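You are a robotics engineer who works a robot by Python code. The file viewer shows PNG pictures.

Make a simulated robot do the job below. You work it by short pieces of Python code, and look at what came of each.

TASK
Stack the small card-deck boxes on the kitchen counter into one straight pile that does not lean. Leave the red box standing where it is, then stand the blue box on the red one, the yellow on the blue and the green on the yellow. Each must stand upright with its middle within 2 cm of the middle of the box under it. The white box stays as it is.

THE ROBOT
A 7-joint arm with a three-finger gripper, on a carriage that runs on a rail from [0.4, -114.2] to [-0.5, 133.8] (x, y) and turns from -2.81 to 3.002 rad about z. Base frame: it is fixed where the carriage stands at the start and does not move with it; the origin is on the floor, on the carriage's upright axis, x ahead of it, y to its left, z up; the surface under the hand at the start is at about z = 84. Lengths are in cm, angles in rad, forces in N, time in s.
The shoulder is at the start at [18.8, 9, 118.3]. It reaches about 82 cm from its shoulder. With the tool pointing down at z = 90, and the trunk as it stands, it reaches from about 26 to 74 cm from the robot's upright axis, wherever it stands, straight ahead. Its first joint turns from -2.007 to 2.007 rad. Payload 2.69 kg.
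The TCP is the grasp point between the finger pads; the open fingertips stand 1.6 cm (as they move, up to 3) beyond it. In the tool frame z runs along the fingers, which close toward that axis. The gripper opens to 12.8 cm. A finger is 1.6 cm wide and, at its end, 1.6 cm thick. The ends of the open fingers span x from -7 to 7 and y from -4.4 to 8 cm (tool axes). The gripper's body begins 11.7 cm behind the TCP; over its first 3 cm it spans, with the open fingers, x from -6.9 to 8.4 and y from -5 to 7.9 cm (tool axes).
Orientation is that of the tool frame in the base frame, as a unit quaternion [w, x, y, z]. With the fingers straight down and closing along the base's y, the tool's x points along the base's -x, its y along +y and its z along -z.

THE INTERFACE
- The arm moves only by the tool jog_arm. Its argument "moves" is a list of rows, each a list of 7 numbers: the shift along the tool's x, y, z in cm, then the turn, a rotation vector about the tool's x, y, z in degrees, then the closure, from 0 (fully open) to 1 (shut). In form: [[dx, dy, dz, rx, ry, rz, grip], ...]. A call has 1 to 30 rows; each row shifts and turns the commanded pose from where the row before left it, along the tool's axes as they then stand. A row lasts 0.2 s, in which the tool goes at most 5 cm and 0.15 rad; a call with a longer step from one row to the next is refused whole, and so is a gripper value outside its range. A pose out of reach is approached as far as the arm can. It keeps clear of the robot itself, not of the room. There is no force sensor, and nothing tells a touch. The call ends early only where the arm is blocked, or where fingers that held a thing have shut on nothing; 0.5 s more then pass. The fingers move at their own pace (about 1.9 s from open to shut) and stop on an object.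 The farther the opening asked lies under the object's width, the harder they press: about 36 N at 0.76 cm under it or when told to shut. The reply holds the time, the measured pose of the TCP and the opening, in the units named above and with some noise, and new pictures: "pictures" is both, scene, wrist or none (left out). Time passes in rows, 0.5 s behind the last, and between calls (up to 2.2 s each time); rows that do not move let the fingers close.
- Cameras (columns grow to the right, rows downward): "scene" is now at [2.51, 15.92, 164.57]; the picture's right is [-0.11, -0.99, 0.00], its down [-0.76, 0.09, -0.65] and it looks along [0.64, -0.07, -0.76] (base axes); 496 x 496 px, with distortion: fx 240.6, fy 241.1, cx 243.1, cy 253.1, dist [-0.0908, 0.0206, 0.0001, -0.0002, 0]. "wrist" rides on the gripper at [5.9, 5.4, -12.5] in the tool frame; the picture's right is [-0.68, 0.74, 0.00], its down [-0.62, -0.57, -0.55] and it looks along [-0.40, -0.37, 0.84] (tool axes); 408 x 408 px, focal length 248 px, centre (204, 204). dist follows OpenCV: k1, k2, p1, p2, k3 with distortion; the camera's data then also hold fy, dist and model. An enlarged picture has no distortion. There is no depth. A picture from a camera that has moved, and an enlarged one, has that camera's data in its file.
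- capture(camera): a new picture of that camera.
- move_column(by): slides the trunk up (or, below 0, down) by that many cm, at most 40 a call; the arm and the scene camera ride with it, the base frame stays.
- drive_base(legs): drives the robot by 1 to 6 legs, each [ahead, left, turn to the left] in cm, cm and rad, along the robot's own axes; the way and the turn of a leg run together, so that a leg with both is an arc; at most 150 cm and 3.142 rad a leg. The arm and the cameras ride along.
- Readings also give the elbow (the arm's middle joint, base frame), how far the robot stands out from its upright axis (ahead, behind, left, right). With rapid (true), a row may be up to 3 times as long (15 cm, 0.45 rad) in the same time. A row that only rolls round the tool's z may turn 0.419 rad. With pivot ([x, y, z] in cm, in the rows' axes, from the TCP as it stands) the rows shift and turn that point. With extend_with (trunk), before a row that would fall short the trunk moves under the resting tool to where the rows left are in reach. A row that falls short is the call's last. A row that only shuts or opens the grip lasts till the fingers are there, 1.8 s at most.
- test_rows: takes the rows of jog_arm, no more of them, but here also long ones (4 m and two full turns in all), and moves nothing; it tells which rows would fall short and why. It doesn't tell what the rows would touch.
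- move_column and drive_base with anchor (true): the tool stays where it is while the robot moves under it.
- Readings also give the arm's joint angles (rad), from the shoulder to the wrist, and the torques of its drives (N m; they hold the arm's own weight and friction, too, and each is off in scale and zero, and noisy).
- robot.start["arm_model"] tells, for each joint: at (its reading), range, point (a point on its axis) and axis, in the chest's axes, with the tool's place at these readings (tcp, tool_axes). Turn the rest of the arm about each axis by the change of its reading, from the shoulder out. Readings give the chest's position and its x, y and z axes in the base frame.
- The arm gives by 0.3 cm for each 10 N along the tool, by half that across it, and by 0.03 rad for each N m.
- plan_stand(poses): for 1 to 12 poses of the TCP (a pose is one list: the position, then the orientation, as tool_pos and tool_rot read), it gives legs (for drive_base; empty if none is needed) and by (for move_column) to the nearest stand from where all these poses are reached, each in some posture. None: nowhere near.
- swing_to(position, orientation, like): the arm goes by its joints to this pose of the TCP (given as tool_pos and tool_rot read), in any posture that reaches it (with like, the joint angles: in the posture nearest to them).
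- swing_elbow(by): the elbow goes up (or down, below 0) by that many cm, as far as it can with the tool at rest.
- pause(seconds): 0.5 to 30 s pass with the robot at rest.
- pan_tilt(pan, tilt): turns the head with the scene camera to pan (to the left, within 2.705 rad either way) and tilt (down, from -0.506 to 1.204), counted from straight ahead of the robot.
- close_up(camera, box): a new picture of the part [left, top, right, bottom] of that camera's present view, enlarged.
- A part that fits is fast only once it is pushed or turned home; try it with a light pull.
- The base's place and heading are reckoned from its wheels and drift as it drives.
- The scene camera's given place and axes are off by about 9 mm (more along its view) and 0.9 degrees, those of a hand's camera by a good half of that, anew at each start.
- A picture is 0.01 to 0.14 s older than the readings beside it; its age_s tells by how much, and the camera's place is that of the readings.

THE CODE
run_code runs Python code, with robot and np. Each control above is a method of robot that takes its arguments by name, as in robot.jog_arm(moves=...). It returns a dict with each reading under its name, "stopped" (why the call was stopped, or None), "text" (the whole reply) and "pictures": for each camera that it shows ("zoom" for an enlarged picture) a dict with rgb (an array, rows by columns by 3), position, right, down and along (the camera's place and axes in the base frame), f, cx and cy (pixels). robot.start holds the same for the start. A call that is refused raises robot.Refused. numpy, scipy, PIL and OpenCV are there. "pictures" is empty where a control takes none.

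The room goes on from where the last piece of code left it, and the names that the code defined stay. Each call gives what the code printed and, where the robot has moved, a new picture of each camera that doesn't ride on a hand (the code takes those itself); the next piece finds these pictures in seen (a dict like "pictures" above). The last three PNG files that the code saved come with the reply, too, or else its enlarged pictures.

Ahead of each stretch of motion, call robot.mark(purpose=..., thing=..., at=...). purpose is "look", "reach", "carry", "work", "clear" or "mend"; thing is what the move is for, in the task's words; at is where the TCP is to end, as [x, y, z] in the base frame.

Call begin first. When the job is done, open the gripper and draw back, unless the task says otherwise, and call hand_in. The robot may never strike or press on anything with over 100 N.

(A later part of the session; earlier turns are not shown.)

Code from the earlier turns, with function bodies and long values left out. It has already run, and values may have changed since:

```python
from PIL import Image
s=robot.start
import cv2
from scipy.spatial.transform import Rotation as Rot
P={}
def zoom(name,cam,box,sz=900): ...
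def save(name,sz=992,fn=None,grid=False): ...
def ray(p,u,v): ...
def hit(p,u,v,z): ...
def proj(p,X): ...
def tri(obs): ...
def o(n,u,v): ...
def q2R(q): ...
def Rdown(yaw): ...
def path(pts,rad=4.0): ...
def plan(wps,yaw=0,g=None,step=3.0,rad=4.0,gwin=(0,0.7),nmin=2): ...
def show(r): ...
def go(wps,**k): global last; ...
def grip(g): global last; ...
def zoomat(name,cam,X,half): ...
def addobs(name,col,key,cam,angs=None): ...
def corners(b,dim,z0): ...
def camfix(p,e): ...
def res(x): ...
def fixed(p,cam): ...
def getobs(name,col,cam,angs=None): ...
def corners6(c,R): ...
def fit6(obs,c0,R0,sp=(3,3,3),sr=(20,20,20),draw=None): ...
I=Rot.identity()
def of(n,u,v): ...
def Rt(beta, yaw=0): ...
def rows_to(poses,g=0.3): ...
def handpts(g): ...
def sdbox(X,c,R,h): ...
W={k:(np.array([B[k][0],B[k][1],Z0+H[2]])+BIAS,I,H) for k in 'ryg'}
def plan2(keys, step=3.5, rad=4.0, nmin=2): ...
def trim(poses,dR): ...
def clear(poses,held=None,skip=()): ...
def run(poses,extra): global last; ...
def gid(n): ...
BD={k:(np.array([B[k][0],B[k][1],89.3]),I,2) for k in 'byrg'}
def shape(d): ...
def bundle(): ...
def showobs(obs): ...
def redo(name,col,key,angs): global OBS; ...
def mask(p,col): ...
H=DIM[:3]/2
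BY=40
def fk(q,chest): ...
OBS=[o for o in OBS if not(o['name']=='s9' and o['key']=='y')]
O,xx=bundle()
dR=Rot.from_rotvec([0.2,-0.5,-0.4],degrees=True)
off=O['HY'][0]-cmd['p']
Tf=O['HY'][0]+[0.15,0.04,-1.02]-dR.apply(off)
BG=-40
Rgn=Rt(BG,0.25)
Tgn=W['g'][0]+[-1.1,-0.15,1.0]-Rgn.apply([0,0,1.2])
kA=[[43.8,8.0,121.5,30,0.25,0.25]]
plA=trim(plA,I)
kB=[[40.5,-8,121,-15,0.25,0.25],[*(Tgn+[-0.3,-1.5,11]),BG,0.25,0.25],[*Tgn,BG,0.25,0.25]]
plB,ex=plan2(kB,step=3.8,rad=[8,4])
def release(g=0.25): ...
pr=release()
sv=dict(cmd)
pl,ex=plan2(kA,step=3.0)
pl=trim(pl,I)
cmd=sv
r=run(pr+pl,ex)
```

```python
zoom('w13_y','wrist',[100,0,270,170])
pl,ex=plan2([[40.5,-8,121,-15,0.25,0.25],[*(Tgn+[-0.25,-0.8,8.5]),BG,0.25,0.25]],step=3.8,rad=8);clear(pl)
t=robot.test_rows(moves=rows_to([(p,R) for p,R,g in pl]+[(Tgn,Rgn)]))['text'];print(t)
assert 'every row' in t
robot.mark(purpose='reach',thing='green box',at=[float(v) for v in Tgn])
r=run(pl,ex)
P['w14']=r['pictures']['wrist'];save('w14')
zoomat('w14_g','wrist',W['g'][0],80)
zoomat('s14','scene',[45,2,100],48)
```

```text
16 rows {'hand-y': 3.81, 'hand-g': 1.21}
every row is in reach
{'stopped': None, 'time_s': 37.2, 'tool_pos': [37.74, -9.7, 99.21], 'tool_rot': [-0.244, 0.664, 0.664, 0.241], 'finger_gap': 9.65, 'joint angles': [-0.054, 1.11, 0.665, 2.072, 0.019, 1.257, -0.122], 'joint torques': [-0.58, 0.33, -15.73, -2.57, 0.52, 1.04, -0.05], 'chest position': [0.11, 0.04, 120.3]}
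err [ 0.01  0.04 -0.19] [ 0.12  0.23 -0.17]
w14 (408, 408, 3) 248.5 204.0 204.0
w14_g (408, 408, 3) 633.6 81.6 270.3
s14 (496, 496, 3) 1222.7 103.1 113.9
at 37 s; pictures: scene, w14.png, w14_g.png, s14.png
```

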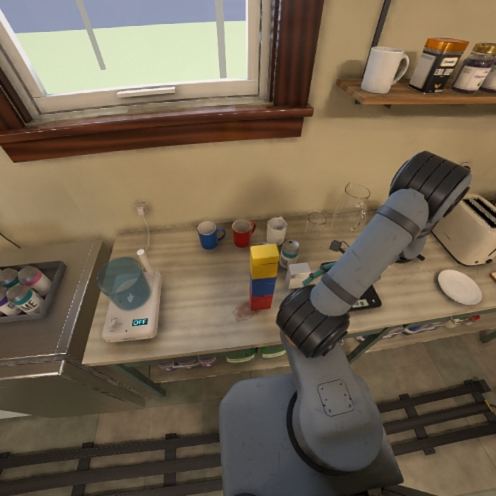

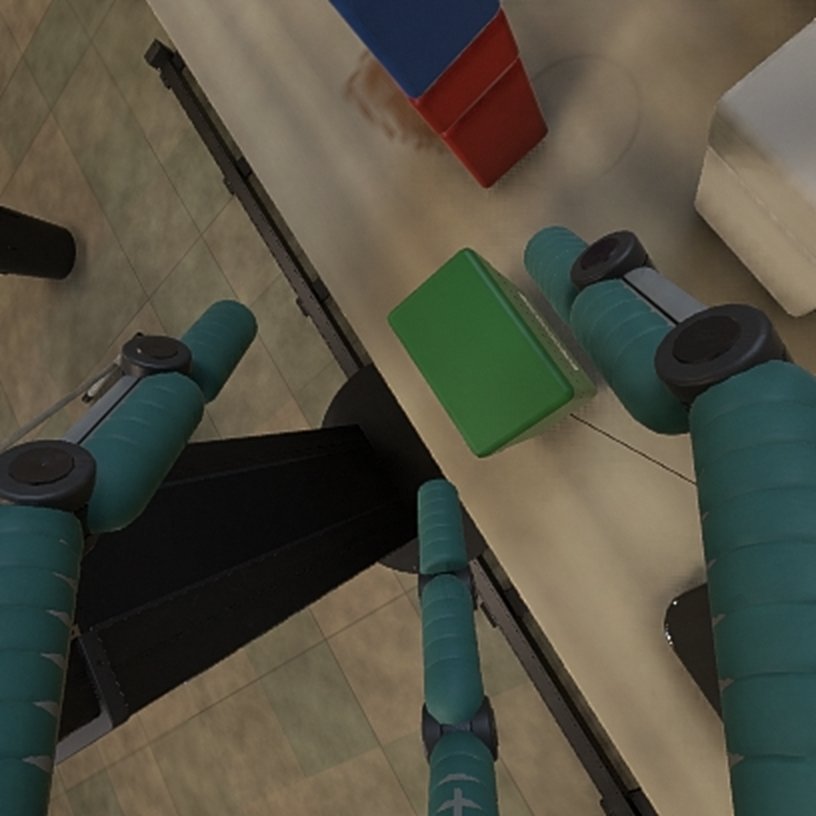

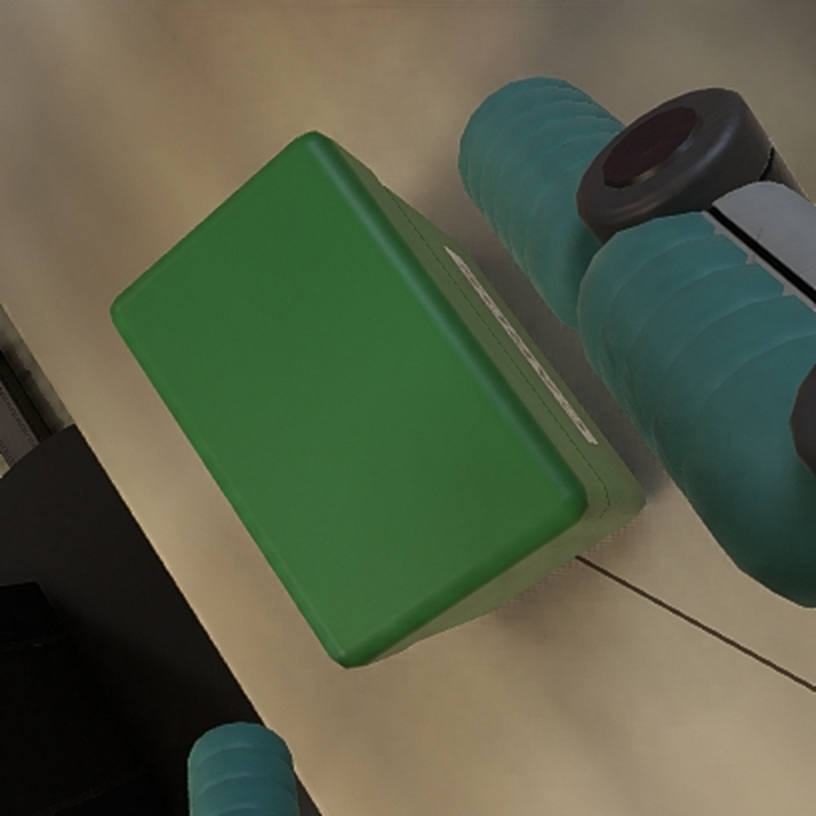

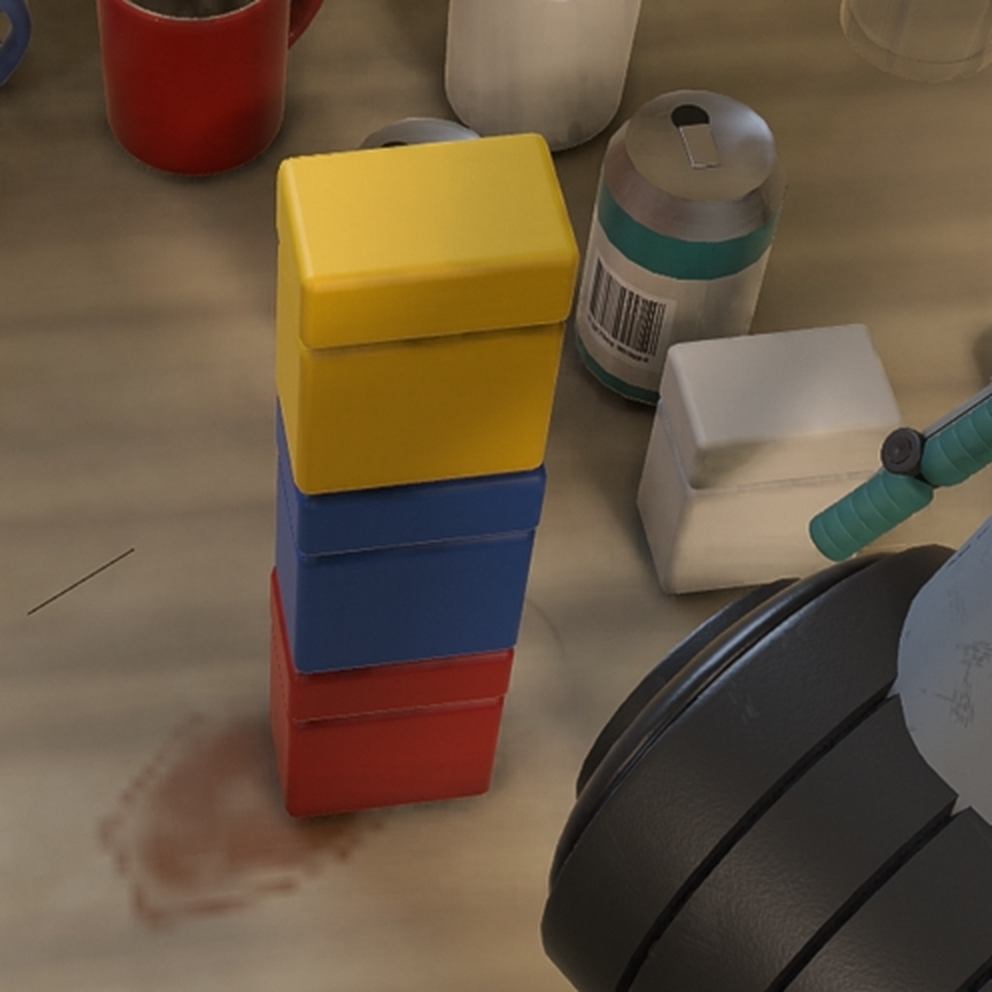

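```python
OBS=[o for o in OBS if o['key'] not in('H','H6','HY','G')]
for k in('H','H6','HY','G'): BD.pop(k)
addobs('w14_g','g','g','w',np.arange(85,300,6));addobs('s13','g','g','s');addobs('w13_y','y','Y2','w');addobs('s14','y','Y2','s')
BD['Y2']=(np.array([45.05,4.95,108.55]),I,2,2)
O,xx=bundle()
W['g']=(O['g'][0],I,H);W['y']=(O['Y2'][0],I,H)
Tn=W['g'][0]+[-1.1,-0.15,1.0]-Rgn.apply([0,0,1.2]);print(Tn);assert np.linalg.norm(Tn-Tgn)<0.4;Tgn=Tn
pl,ex=plan2([[*Tgn,BG,0.25,0.25]],step=3.0);clear(pl)
robot.mark(purpose='reach',thing='green box',at=[float(v) for v in Tgn])
r=run(pl,ex)
if r['stopped'] is None and np.linalg.norm(np.array(r['tool_pos'])-Tgn)<0.6:
    r=grip(1.0)
zoom('w15_g','wrist',[80,60,330,310]);save('w15_g')
```

```text
dim [ 4.46  7.08  9.8   0.4  -0.01  0.1   0.05  0.01] z0 84.09 0.07
[ 0.3   0.06  3.34 -0.28  0.01  0.89] [ 0.15 -0.24  0.42 -0.38 -0.04  0.13]
b [39.99 27.04 89.  ] [0.01 0.01 0.17] sd [0.07 0.07 0.07 0.05 0.05 0.26]
y [51.02 17.03 88.99] [-0.02  0.01  0.17] sd [0.09 0.07 0.07 0.05 0.05 0.32]
r [45.06  4.98 88.99] [ 0.   -0.01  0.25] sd [0.07 0.06 0.06 0.05 0.05 0.25]
g [39.07 -8.12 88.99] [-0.01 -0.01  0.22] sd [0.08 0.08 0.06 0.05 0.05 0.27]
L [40.85 17.73 87.64] [-0.01  0.01 -0.11] sd [0.08 0.07 0.07 0.05 0.05 0.24]
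B1 [45.08  4.83 98.82] [-0.1   0.07  0.11] sd [0.08 0.06 0.07 0.21 0.22 0.29]
Y2 [ 45.28   4.99 108.66] [-0.16  0.4  -0.13] sd [0.1  0.09 0.09 0.28 0.26 0.35]
{'s_byb': 0.04, 's_byy': 0.02, 's1_gg': 0.01, 'w_bb': 0.01, 'w_yy': 0.01, 'w1_bb': 0.01, 'w1_rr': 0.01, 'w_gg': 0.02, 's1_gr': 0.01, 'w_rr': 0.01, 's3_bL': 0.02, 'w3_b2L': 0.02, 'w4_bL': 0.01, 's7r': 0.01, 'w7_rr': 0.01, 'w9_pB1': 0.02, 's9B1': 0.02, 'w9_pr': 0.01, 's9r': 0.01, 'w11_bB1': 0.01, 's11B1': 0.02, 'w14_gg': 0.01, 's13g': 0.02, 'w13_yY2': 0.03, 's14Y2': 0.04}
[37.97 -9.05 90.91]
7 rows {'hand-g': 0.78, 'hand-w': 4.36, 'hand-tab': 1.25}
{'stopped': None, 'time_s': 39.0, 'tool_pos': [38.06, -8.93, 90.98], 'tool_rot': [-0.243, 0.664, 0.665, 0.24], 'finger_gap': 9.65, 'joint angles': [-0.138, 1.192, 0.939, 1.993, 0.141, 1.035, -0.14], 'joint torques': [-0.67, 0.34, -17.37, -1.34, 0.35, 1.0, -0.08], 'chest position': [0.11, 0.06, 120.3]}
err [0.09 0.12 0.07] [-0.05  0.2  -0.09]
{'stopped': None, 'time_s': 40.4, 'tool_pos': [38.06, -8.91, 91.0], 'tool_rot': [-0.242, 0.665, 0.664, 0.242], 'finger_gap': 6.52, 'joint angles': [-0.138, 1.194, 0.937, 1.995, 0.143, 1.035, -0.143], 'joint torques': [-0.17, -0.03, -16.8, -1.53, 0.19, 1.08, -0.07], 'chest position': [0.11, 0.06, 120.3]}
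w15_g (408, 408, 3) 405.5 202.4 235.0
at 40 s; pictures: scene, w15_g.png
```

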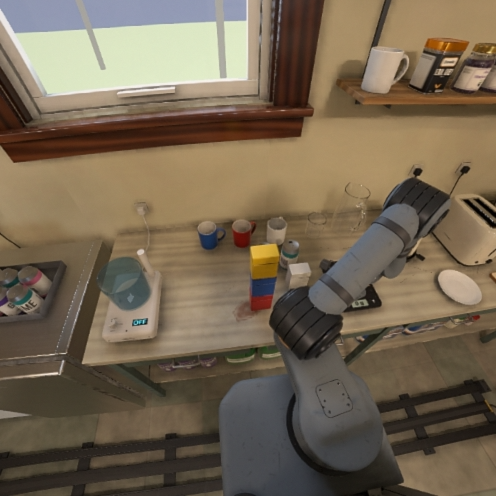

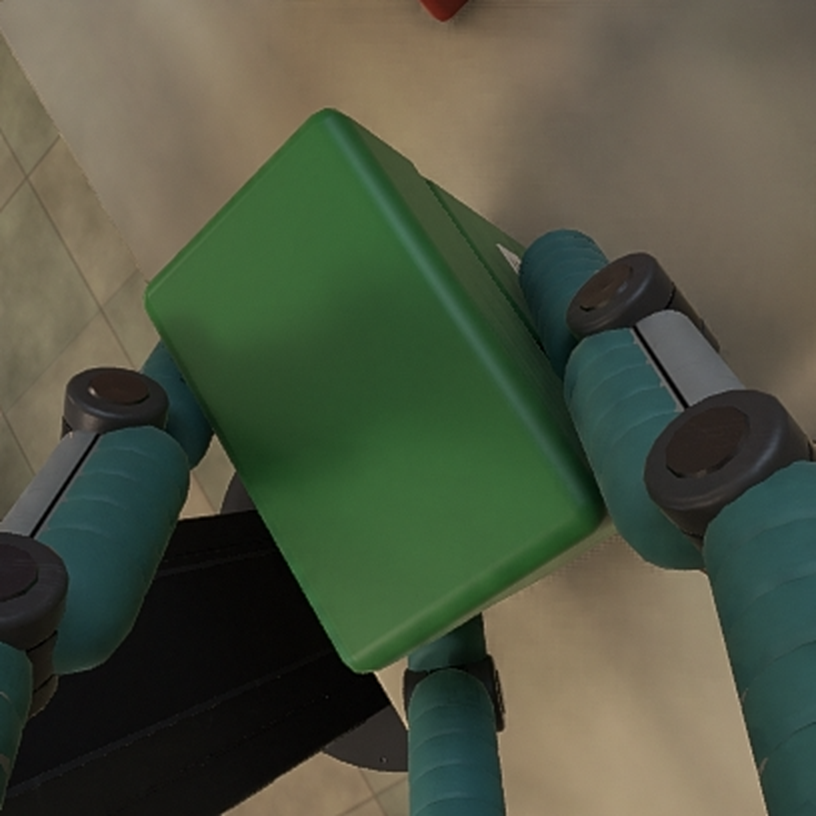

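```python
held=(Rgn.inv().apply(W['g'][0]-cmd['p']),Rgn.inv())
Tf=np.array([45.15,4.96,W['g'][0][2]+3*9.81])-Rgn.apply(held[0]);print(Tf)
pl,ex=plan2([[Tgn[0]+1,Tgn[1],Tf[2]+3.8,BG,0.25,1],[*(Tf+[0,0,4]),BG,0.25,1],[*(Tf+[0,0,1.3]),BG,0.25,1]],step=3.4,rad=[6.5,2.3]);clear(pl,held,skip='g')
t=robot.test_rows(moves=rows_to([(p,R) for p,R,g in pl]+[(Tf,Rgn),(Tf+[0,-8,9],Rgn)],1.0))['text'];print(t)
assert 'every row' in t
robot.mark(purpose='carry',thing='green box',at=[float(v) for v in Tf])
r=run(pl,ex)
zoom('w16_g','wrist',[80,60,330,310]);save('w16_g')
Image.fromarray(np.hstack([P['w15_g']['rgb'],P['w16_g']['rgb'],cv2.absdiff(P['w15_g']['rgb'],P['w16_g']['rgb'])])).save('d.png')
zoomat('s16','scene',[45,5,108],50)
```

```text
[ 44.05   4.04 120.34]
18 rows {'hand-y': 3.43, 'hand-w': 5.9, 'hand-tab': 2.3, 'box-y': 1.28, 'box-b': 5.88, 'box-tab': 0.25}
every row is in reach
{'stopped': None, 'time_s': 44.4, 'tool_pos': [44.02, 3.9, 121.73], 'tool_rot': [-0.244, 0.662, 0.665, 0.243], 'finger_gap': 6.52, 'joint angles': [-0.209, 0.864, 0.082, 1.881, -0.134, 2.019, 0.148], 'joint torques': [-0.57, 0.13, -10.68, -6.75, 1.66, 1.26, -0.07], 'chest position': [0.13, 0.07, 120.3]}
err [-0.03 -0.14  0.09] [ 0.31 -0.01  0.01]
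w16_g (408, 408, 3) 405.5 202.4 235.0
s16 (496, 496, 3) 1178.9 148.6 188.6
at 44 s; pictures: scene, w16_g.png, d.png, s16.png
```

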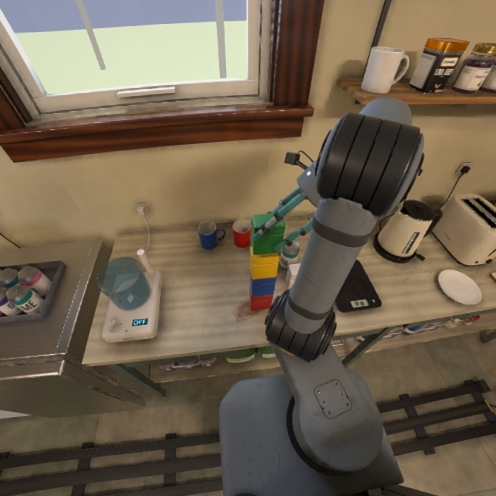

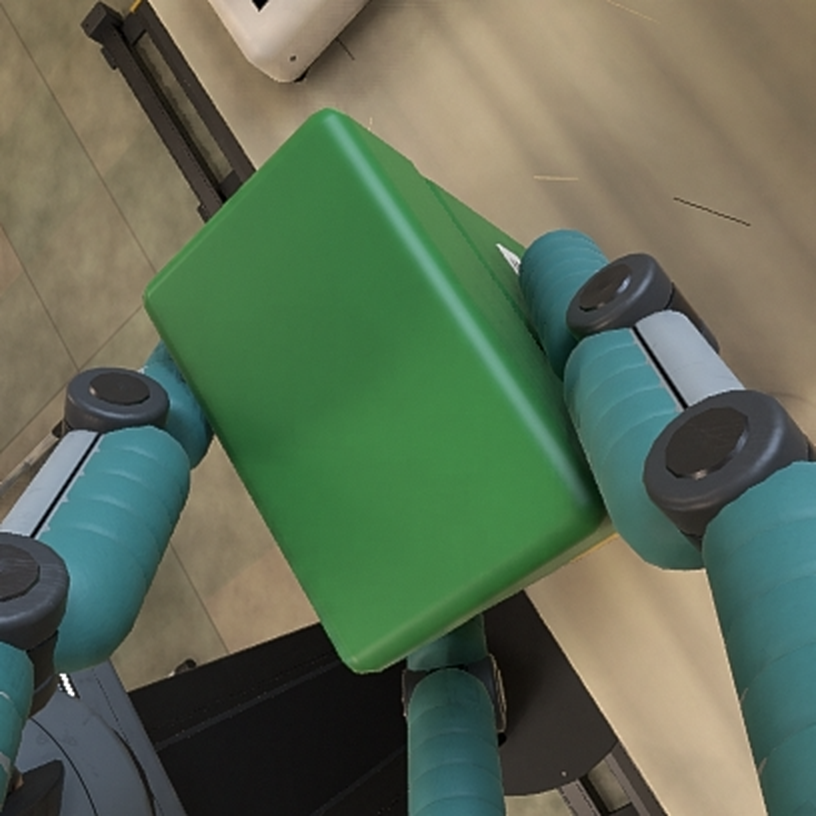

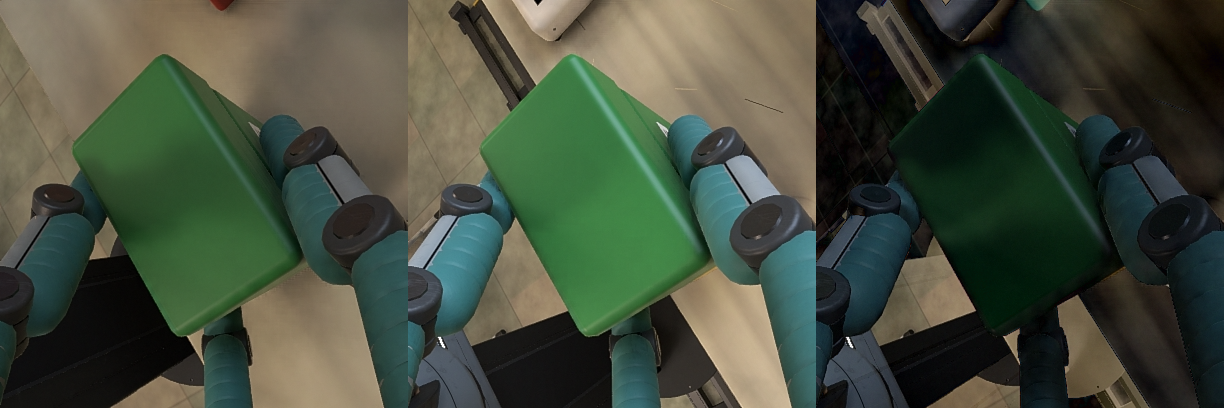

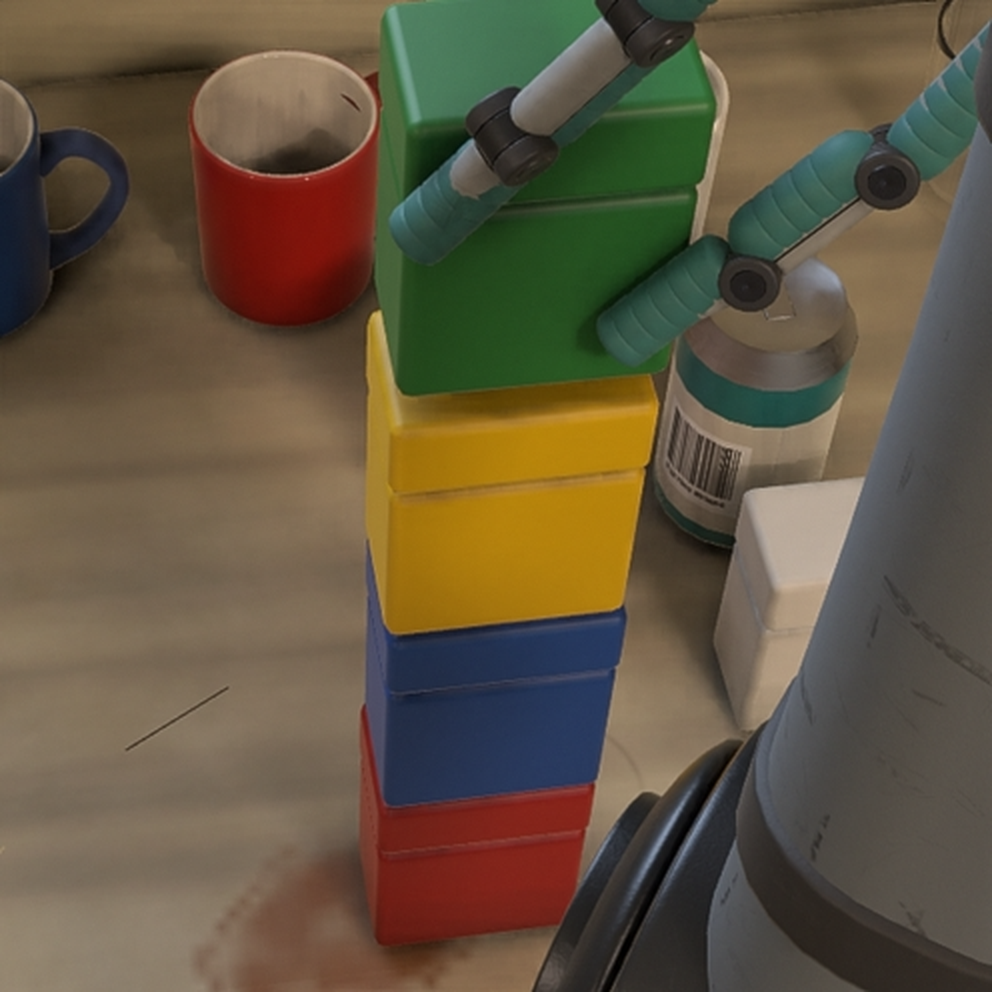

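```python
zoomat('s16_g','scene',[45,5,118],37)
_m2=mask
def mask(p,col):
    hsv=cv2.cvtColor(cv2.GaussianBlur(p['rgb'],(3,3),0),cv2.COLOR_RGB2HSV).astype(int);Hh,S,V=hsv[...,0],hsv[...,1],hsv[...,2]
    if col!='g': return _m2(p,col)
    m=((Hh>38)&(Hh<74)&(S>90)).astype(np.uint8);m=cv2.morphologyEx(m,cv2.MORPH_OPEN,np.ones((5,5)))
    n,l,st,_=cv2.connectedComponentsWithStats(m);return np.isin(l,[i for i in range(1,n) if st[i,4]>1500])
addobs('s16_g','g','HG','s');addobs('w16_g','g','HG','w',np.arange(70,305,6));addobs('s16','y','Y2','s',np.arange(0,185,6))
BD['HG']=(np.array([45.15,4.95,119.7]),I,None)
O,xx=bundle();showobs(OBS[-3:]);print(O['HG'][0]-O['Y2'][0])
```

```text
s16_g (496, 496, 3) 1600.0 93.9 322.6
dim [ 4.46  7.1   9.8   0.41 -0.01  0.09  0.05  0.01] z0 84.09 0.07
[ 0.31  0.07  3.39 -0.28 -0.    0.89] [ 0.14 -0.24  0.44 -0.37 -0.03  0.13]
b [39.99 27.03 88.99] [0.01 0.01 0.18] sd [0.07 0.07 0.06 0.05 0.05 0.26]
y [51.01 17.03 88.99] [-0.02  0.01  0.18] sd [0.08 0.07 0.06 0.05 0.05 0.32]
r [45.06  4.98 88.99] [ 0.   -0.01  0.27] sd [0.07 0.06 0.06 0.05 0.05 0.25]
g [39.07 -8.11 88.99] [-0.01 -0.01  0.23] sd [0.08 0.08 0.06 0.05 0.05 0.27]
L [40.85 17.74 87.65] [-0.01  0.01 -0.11] sd [0.08 0.07 0.07 0.05 0.05 0.24]
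B1 [45.07  4.83 98.81] [-0.1   0.07  0.12] sd [0.08 0.06 0.06 0.21 0.22 0.29]
Y2 [ 45.26   4.97 108.65] [-0.12  0.37  0.02] sd [0.09 0.07 0.08 0.25 0.25 0.32]
HG [ 45.1    4.85 119.63] [ 0.05 -0.88 -0.69] sd [0.09 0.07 0.08 0.31 0.53 0.44]
{'s_byb': 0.04, 's_byy': 0.02, 's1_gg': 0.01, 'w_bb': 0.01, 'w_yy': 0.01, 'w1_bb': 0.01, 'w1_rr': 0.01, 'w_gg': 0.02, 's1_gr': 0.01, 'w_rr': 0.01, 's3_bL': 0.02, 'w3_b2L': 0.02, 'w4_bL': 0.01, 's7r': 0.01, 'w7_rr': 0.01, 'w9_pB1': 0.02, 's9B1': 0.02, 'w9_pr': 0.01, 's9r': 0.01, 'w11_bB1': 0.01, 's11B1': 0.01, 'w14_gg': 0.01, 's13g': 0.02, 'w13_yY2': 0.03, 's14Y2': 0.04, 's16_gHG': 0.22, 'w16_gHG': 0.01, 's16Y2': 0.02}
[-0.16 -0.11 10.98]
at 44 s; pictures: s16_g.png, m.png
```

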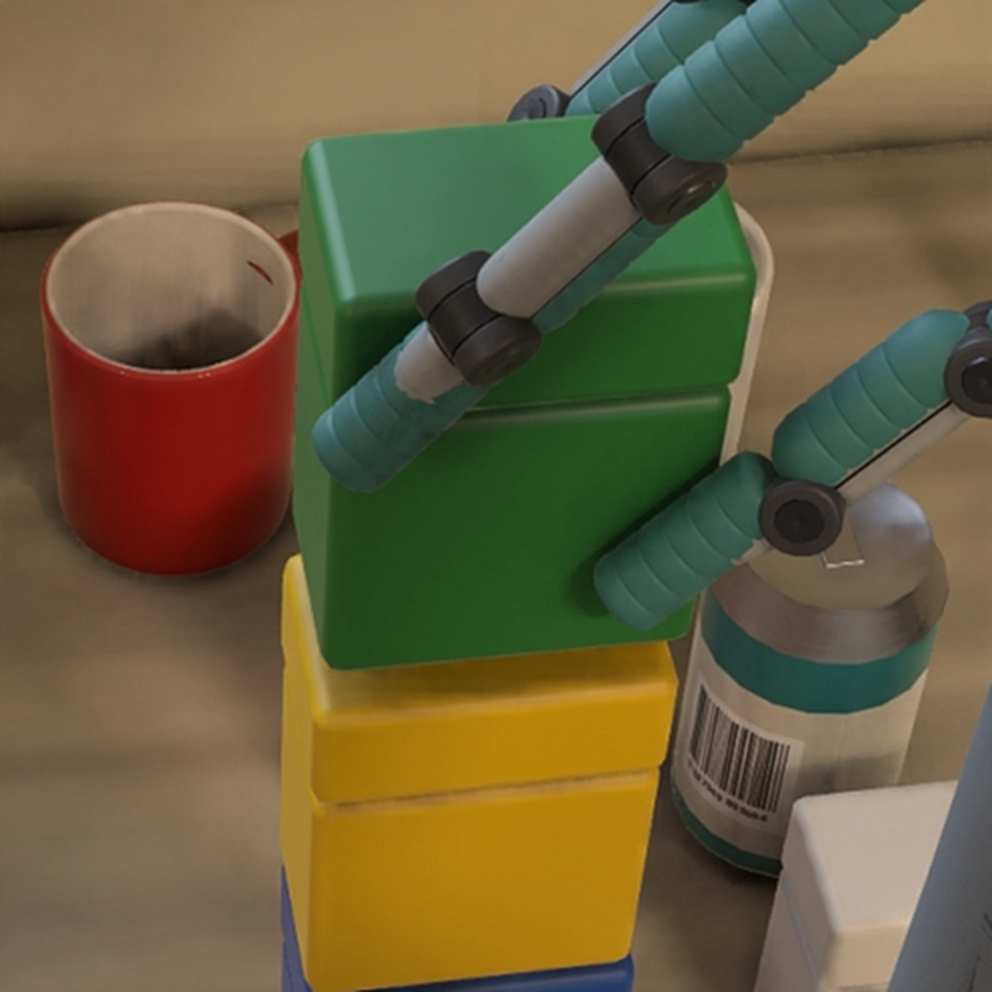

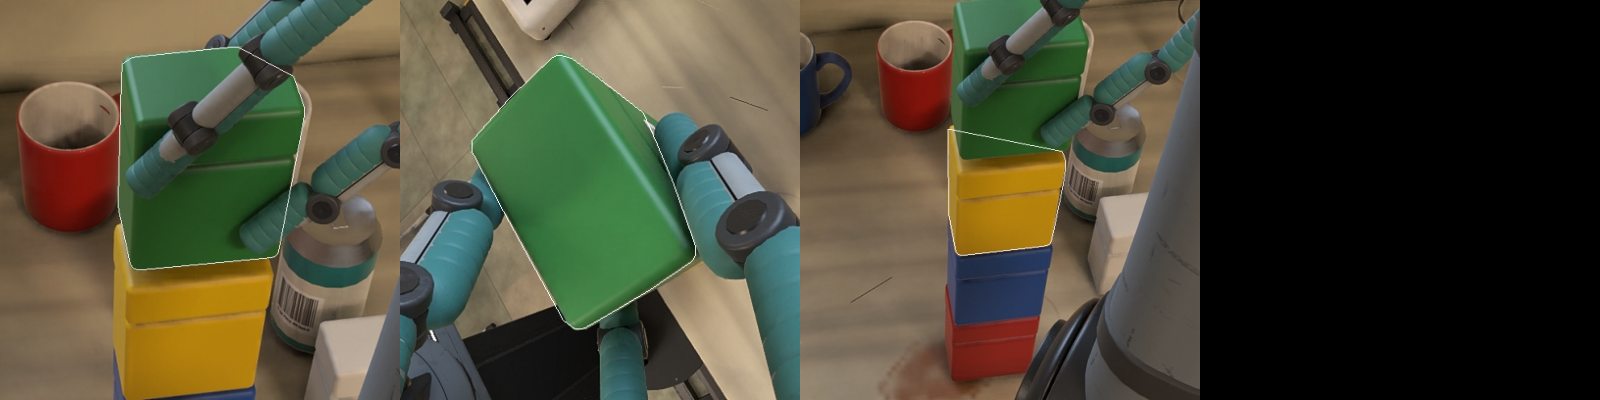

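```python
dR=Rot.from_rotvec([-0.15,0.45,0.6],degrees=True)
off=O['HG'][0]-cmd['p'];Tf=O['HG'][0]+[0.03,0.1,-1.28]-dR.apply(off)
pl,ex=plan2([[*Tf,BG,0.25,1]],step=1.5);pl=trim(pl,dR);ex['trim']=dR
robot.mark(purpose='carry',thing='green box',at=[float(v) for v in Tf])
r=run(pl,ex)
zoomat('s17','scene',[45,5,115],37)
```

```text
{'stopped': None, 'time_s': 45.8, 'tool_pos': [44.24, 4.08, 120.49], 'tool_rot': [-0.246, 0.661, 0.668, 0.236], 'finger_gap': 6.52, 'joint angles': [-0.23, 0.869, 0.108, 1.897, -0.117, 1.965, 0.168], 'joint torques': [-0.55, 0.21, -10.72, -6.35, 1.64, 1.14, -0.14], 'chest position': [0.13, 0.07, 120.3]}
err [ 0.13 -0.05  0.12] [ 0.02  0.12 -0.04]
s17 (496, 496, 3) 1602.0 100.7 275.3
at 46 s; pictures: scene, s17.png
```

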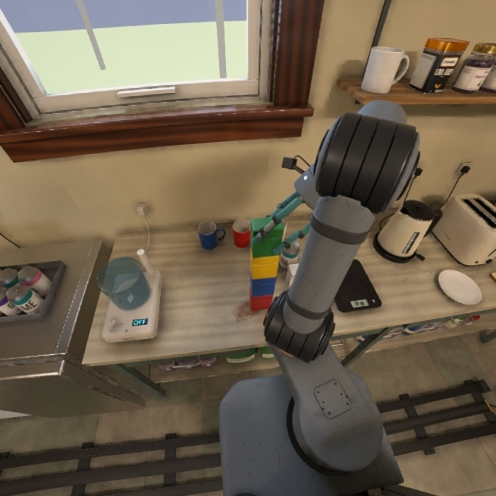

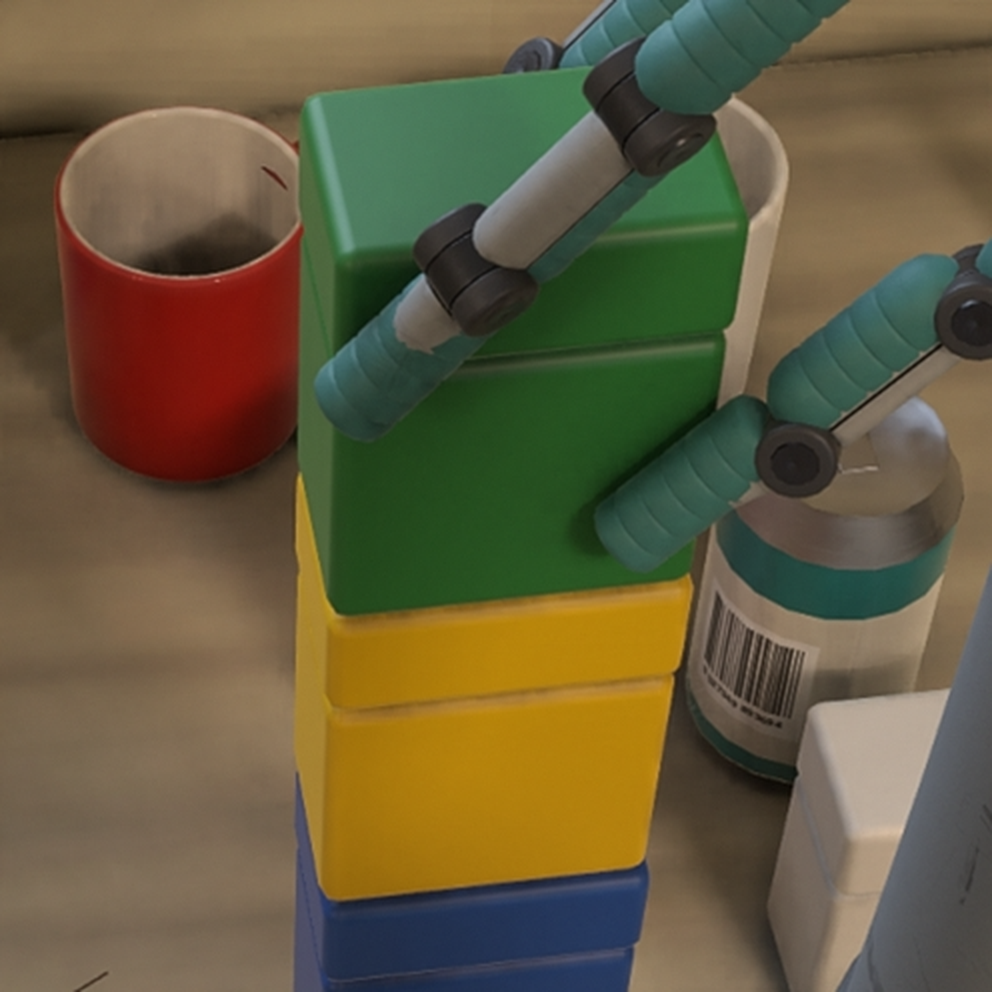

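```python
W['g']=(np.array([45.17,4.95,118.45]),I,H)
end=cmd['p']+[-0.4,-12,11]
robot.mark(purpose='clear',thing='green box',at=[float(v) for v in end])
sv=dict(cmd);cmd['p']=cmd['p']+[0,0,-0.08];pr=[(cmd['p'],cmd['R'],1.0)]+release(0.22);cmd.update(p=pr[-1][0],g=0.22)
pl,ex=plan2([[*end,BG,0.25,0.0]],step=3.0,);pl=trim(pl,I);ex['trim']=I;clear(pl);cmd=sv
t=robot.test_rows(moves=rows_to([(p,R) for p,R,g in pl]))['text'];print(t);assert 'every row' in t
r=run(pr+pl,ex)
P['w18']=r['pictures']['wrist'];save('w18')
zoomat('s18','scene',[45,5,106],58)
```

```text
9 rows {'hand-y': 2.02, 'hand-g': 1.11}
every row is in reach
{'stopped': None, 'time_s': 49.5, 'tool_pos': [43.73, -7.9, 131.28], 'tool_rot': [-0.243, 0.663, 0.664, 0.244], 'finger_gap': 12.8, 'joint angles': [0.375, 0.344, 0.145, 1.388, -0.654, 2.793, -0.23], 'joint torques': [0.26, 0.01, -10.77, -6.08, 1.56, 1.05, -0.14], 'chest position': [0.12, 0.07, 120.3]}
err [ 0.02 -0.03 -0.09] [ 0.31 -0.1  -0.2 ]
w18 (408, 408, 3) 248.5 204.0 204.0
s18 (496, 496, 3) 1012.9 162.1 179.2
at 49 s; pictures: scene, w18.png, s18.png
```

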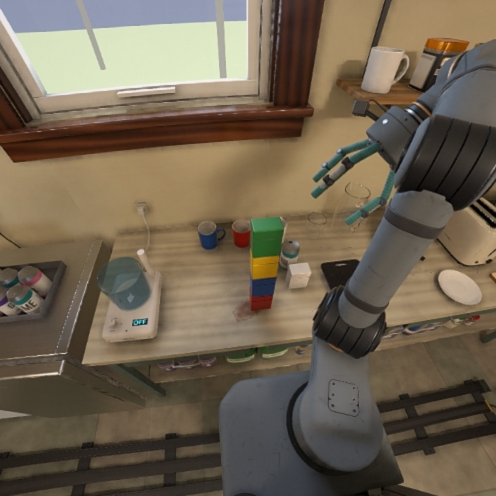

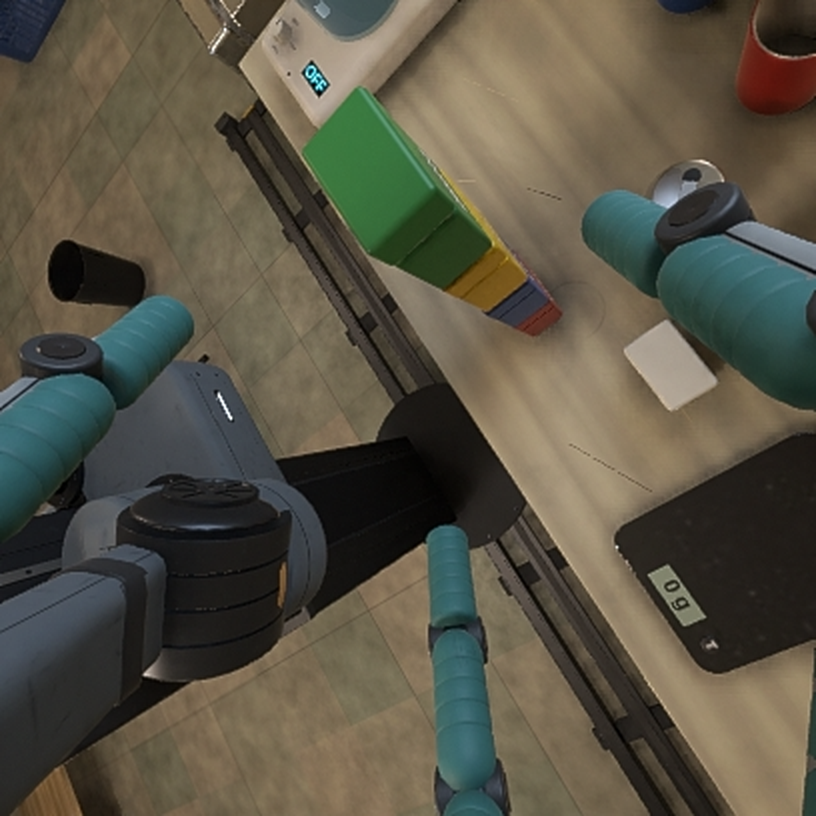

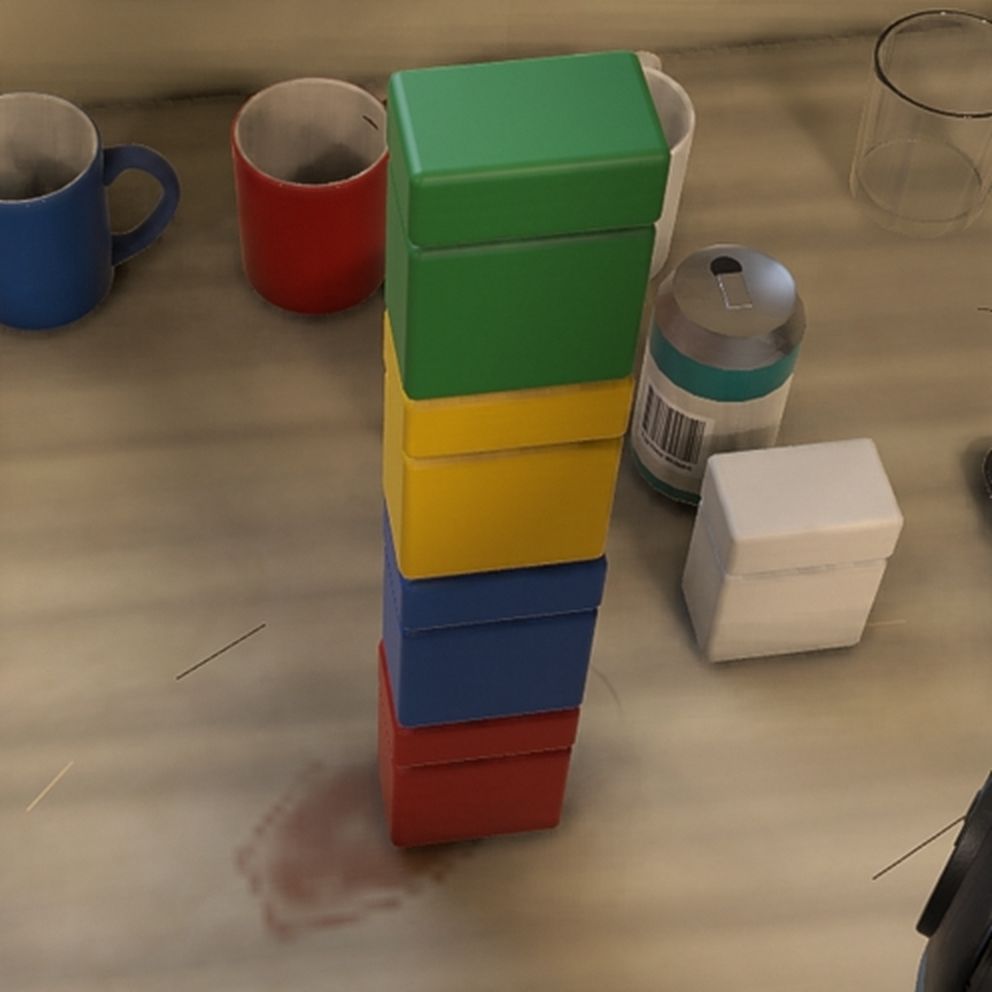

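```python
zoom('w18_p','wrist',[140,30,295,185]);save('w18_p')
OBS=[o for o in OBS if o['key']!='HG'];BD.pop('HG')
addobs('s18','g','G3','s');addobs('w18_p','g','G3','w');addobs('s18','y','Y2','s',np.arange(15,175,6));addobs('s18','b','B1','s',np.arange(15,175,6)) if False else None
addobs('s18','y','Y2','s',np.arange(15,175,6))
BD['G3']=(np.array([45.15,4.95,118.45]),I,2,3)
O,xx=bundle()
for a,b in(('B1','r'),('Y2','B1'),('G3','Y2')): print(a,b,O[a][0]-O[b][0])
now=robot.capture(camera='scene')['pictures']['scene']['rgb']
Image.fromarray(np.hstack([s['pictures']['scene']['rgb'],now,cv2.absdiff(now,s['pictures']['scene']['rgb'])])).save('d.png')
```

```text
w18_p (408, 408, 3) 654.0 168.5 458.0
dim [ 4.45  7.09  9.78  0.41 -0.01  0.09  0.06  0.01] z0 84.12 0.07
[ 0.27  0.15  3.42 -0.24  0.01  0.86] [ 0.12 -0.25  0.44 -0.38  0.01  0.09]
b [39.97 27.03 89.01] [0.01 0.01 0.21] sd [0.07 0.07 0.06 0.05 0.05 0.26]
y [50.99 17.04 89.01] [-0.02  0.02  0.21] sd [0.08 0.07 0.06 0.05 0.05 0.32]
r [45.05  5.01 89.  ] [ 0.   -0.01  0.3 ] sd [0.07 0.06 0.06 0.05 0.05 0.25]
g [39.07 -8.08 89.  ] [-0.01 -0.01  0.24] sd [0.08 0.07 0.06 0.05 0.05 0.27]
L [40.84 17.75 87.67] [-0.01  0.01 -0.09] sd [0.08 0.07 0.06 0.05 0.05 0.24]
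B1 [45.07  4.86 98.81] [-0.1   0.1   0.16] sd [0.07 0.06 0.06 0.21 0.22 0.29]
Y2 [ 45.23   5.   108.64] [-0.09  0.4   0.04] sd [0.09 0.07 0.08 0.25 0.25 0.29]
G3 [ 45.28   5.01 118.26] [ 0.17 -0.06  0.3 ] sd [0.09 0.08 0.08 0.31 0.32 0.36]
{'s_byb': 0.04, 's_byy': 0.02, 's1_gg': 0.01, 'w_bb': 0.01, 'w_yy': 0.01, 'w1_bb': 0.01, 'w1_rr': 0.01, 'w_gg': 0.02, 's1_gr': 0.01, 'w_rr': 0.01, 's3_bL': 0.02, 'w3_b2L': 0.02, 'w4_bL': 0.01, 's7r': 0.01, 'w7_rr': 0.01, 'w9_pB1': 0.02, 's9B1': 0.02, 'w9_pr': 0.01, 's9r': 0.01, 'w11_bB1': 0.01, 's11B1': 0.01, 'w14_gg': 0.01, 's13g': 0.02, 'w13_yY2': 0.03, 's14Y2': 0.04, 's16Y2': 0.02, 's18G3': 0.05, 'w18_pG3': 0.01, 's18Y2': 0.01}
B1 r [ 0.02 -0.15  9.8 ]
Y2 B1 [0.16 0.14 9.84]
G3 Y2 [0.05 0.01 9.62]
at 49 s; pictures: w18_p.png, d.png
```

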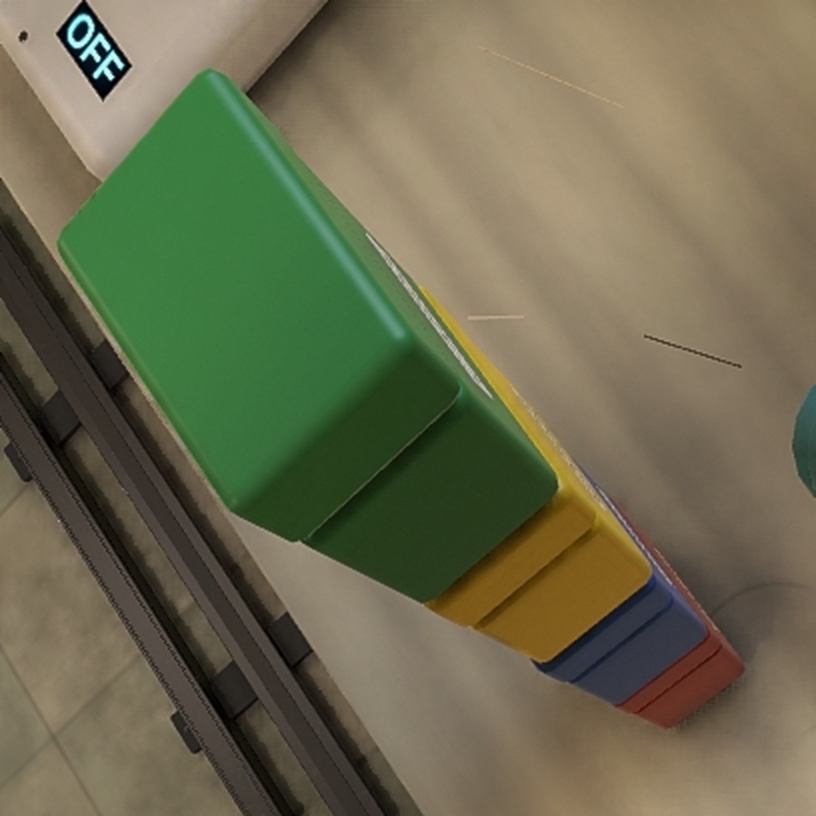

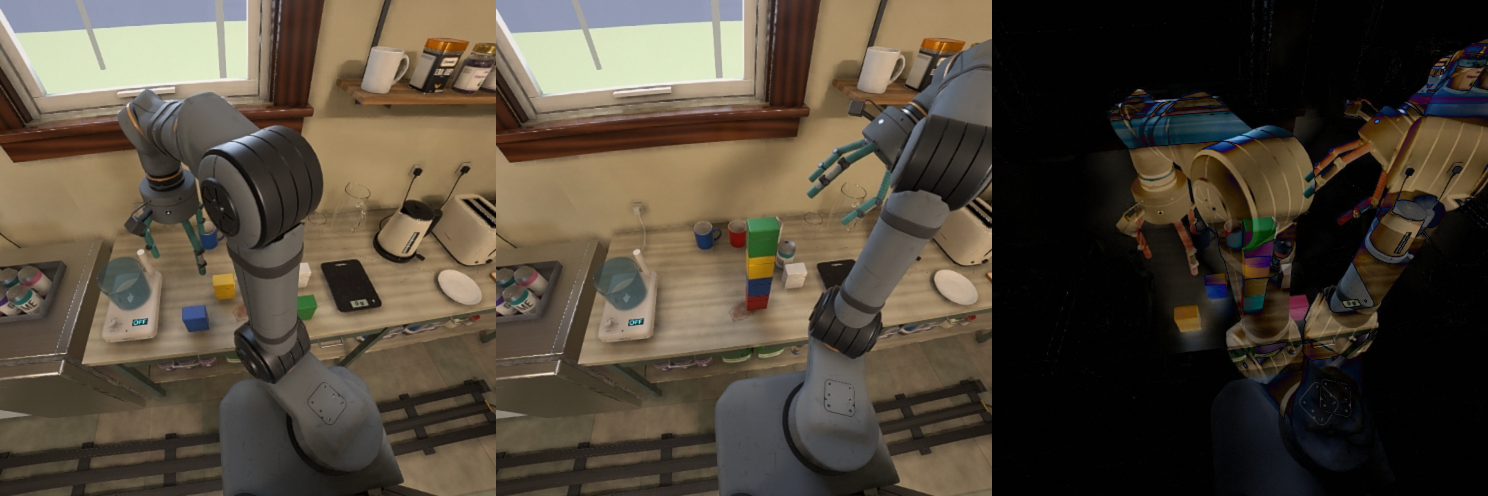

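Request:
hand_in()

```text
Handed in.
```

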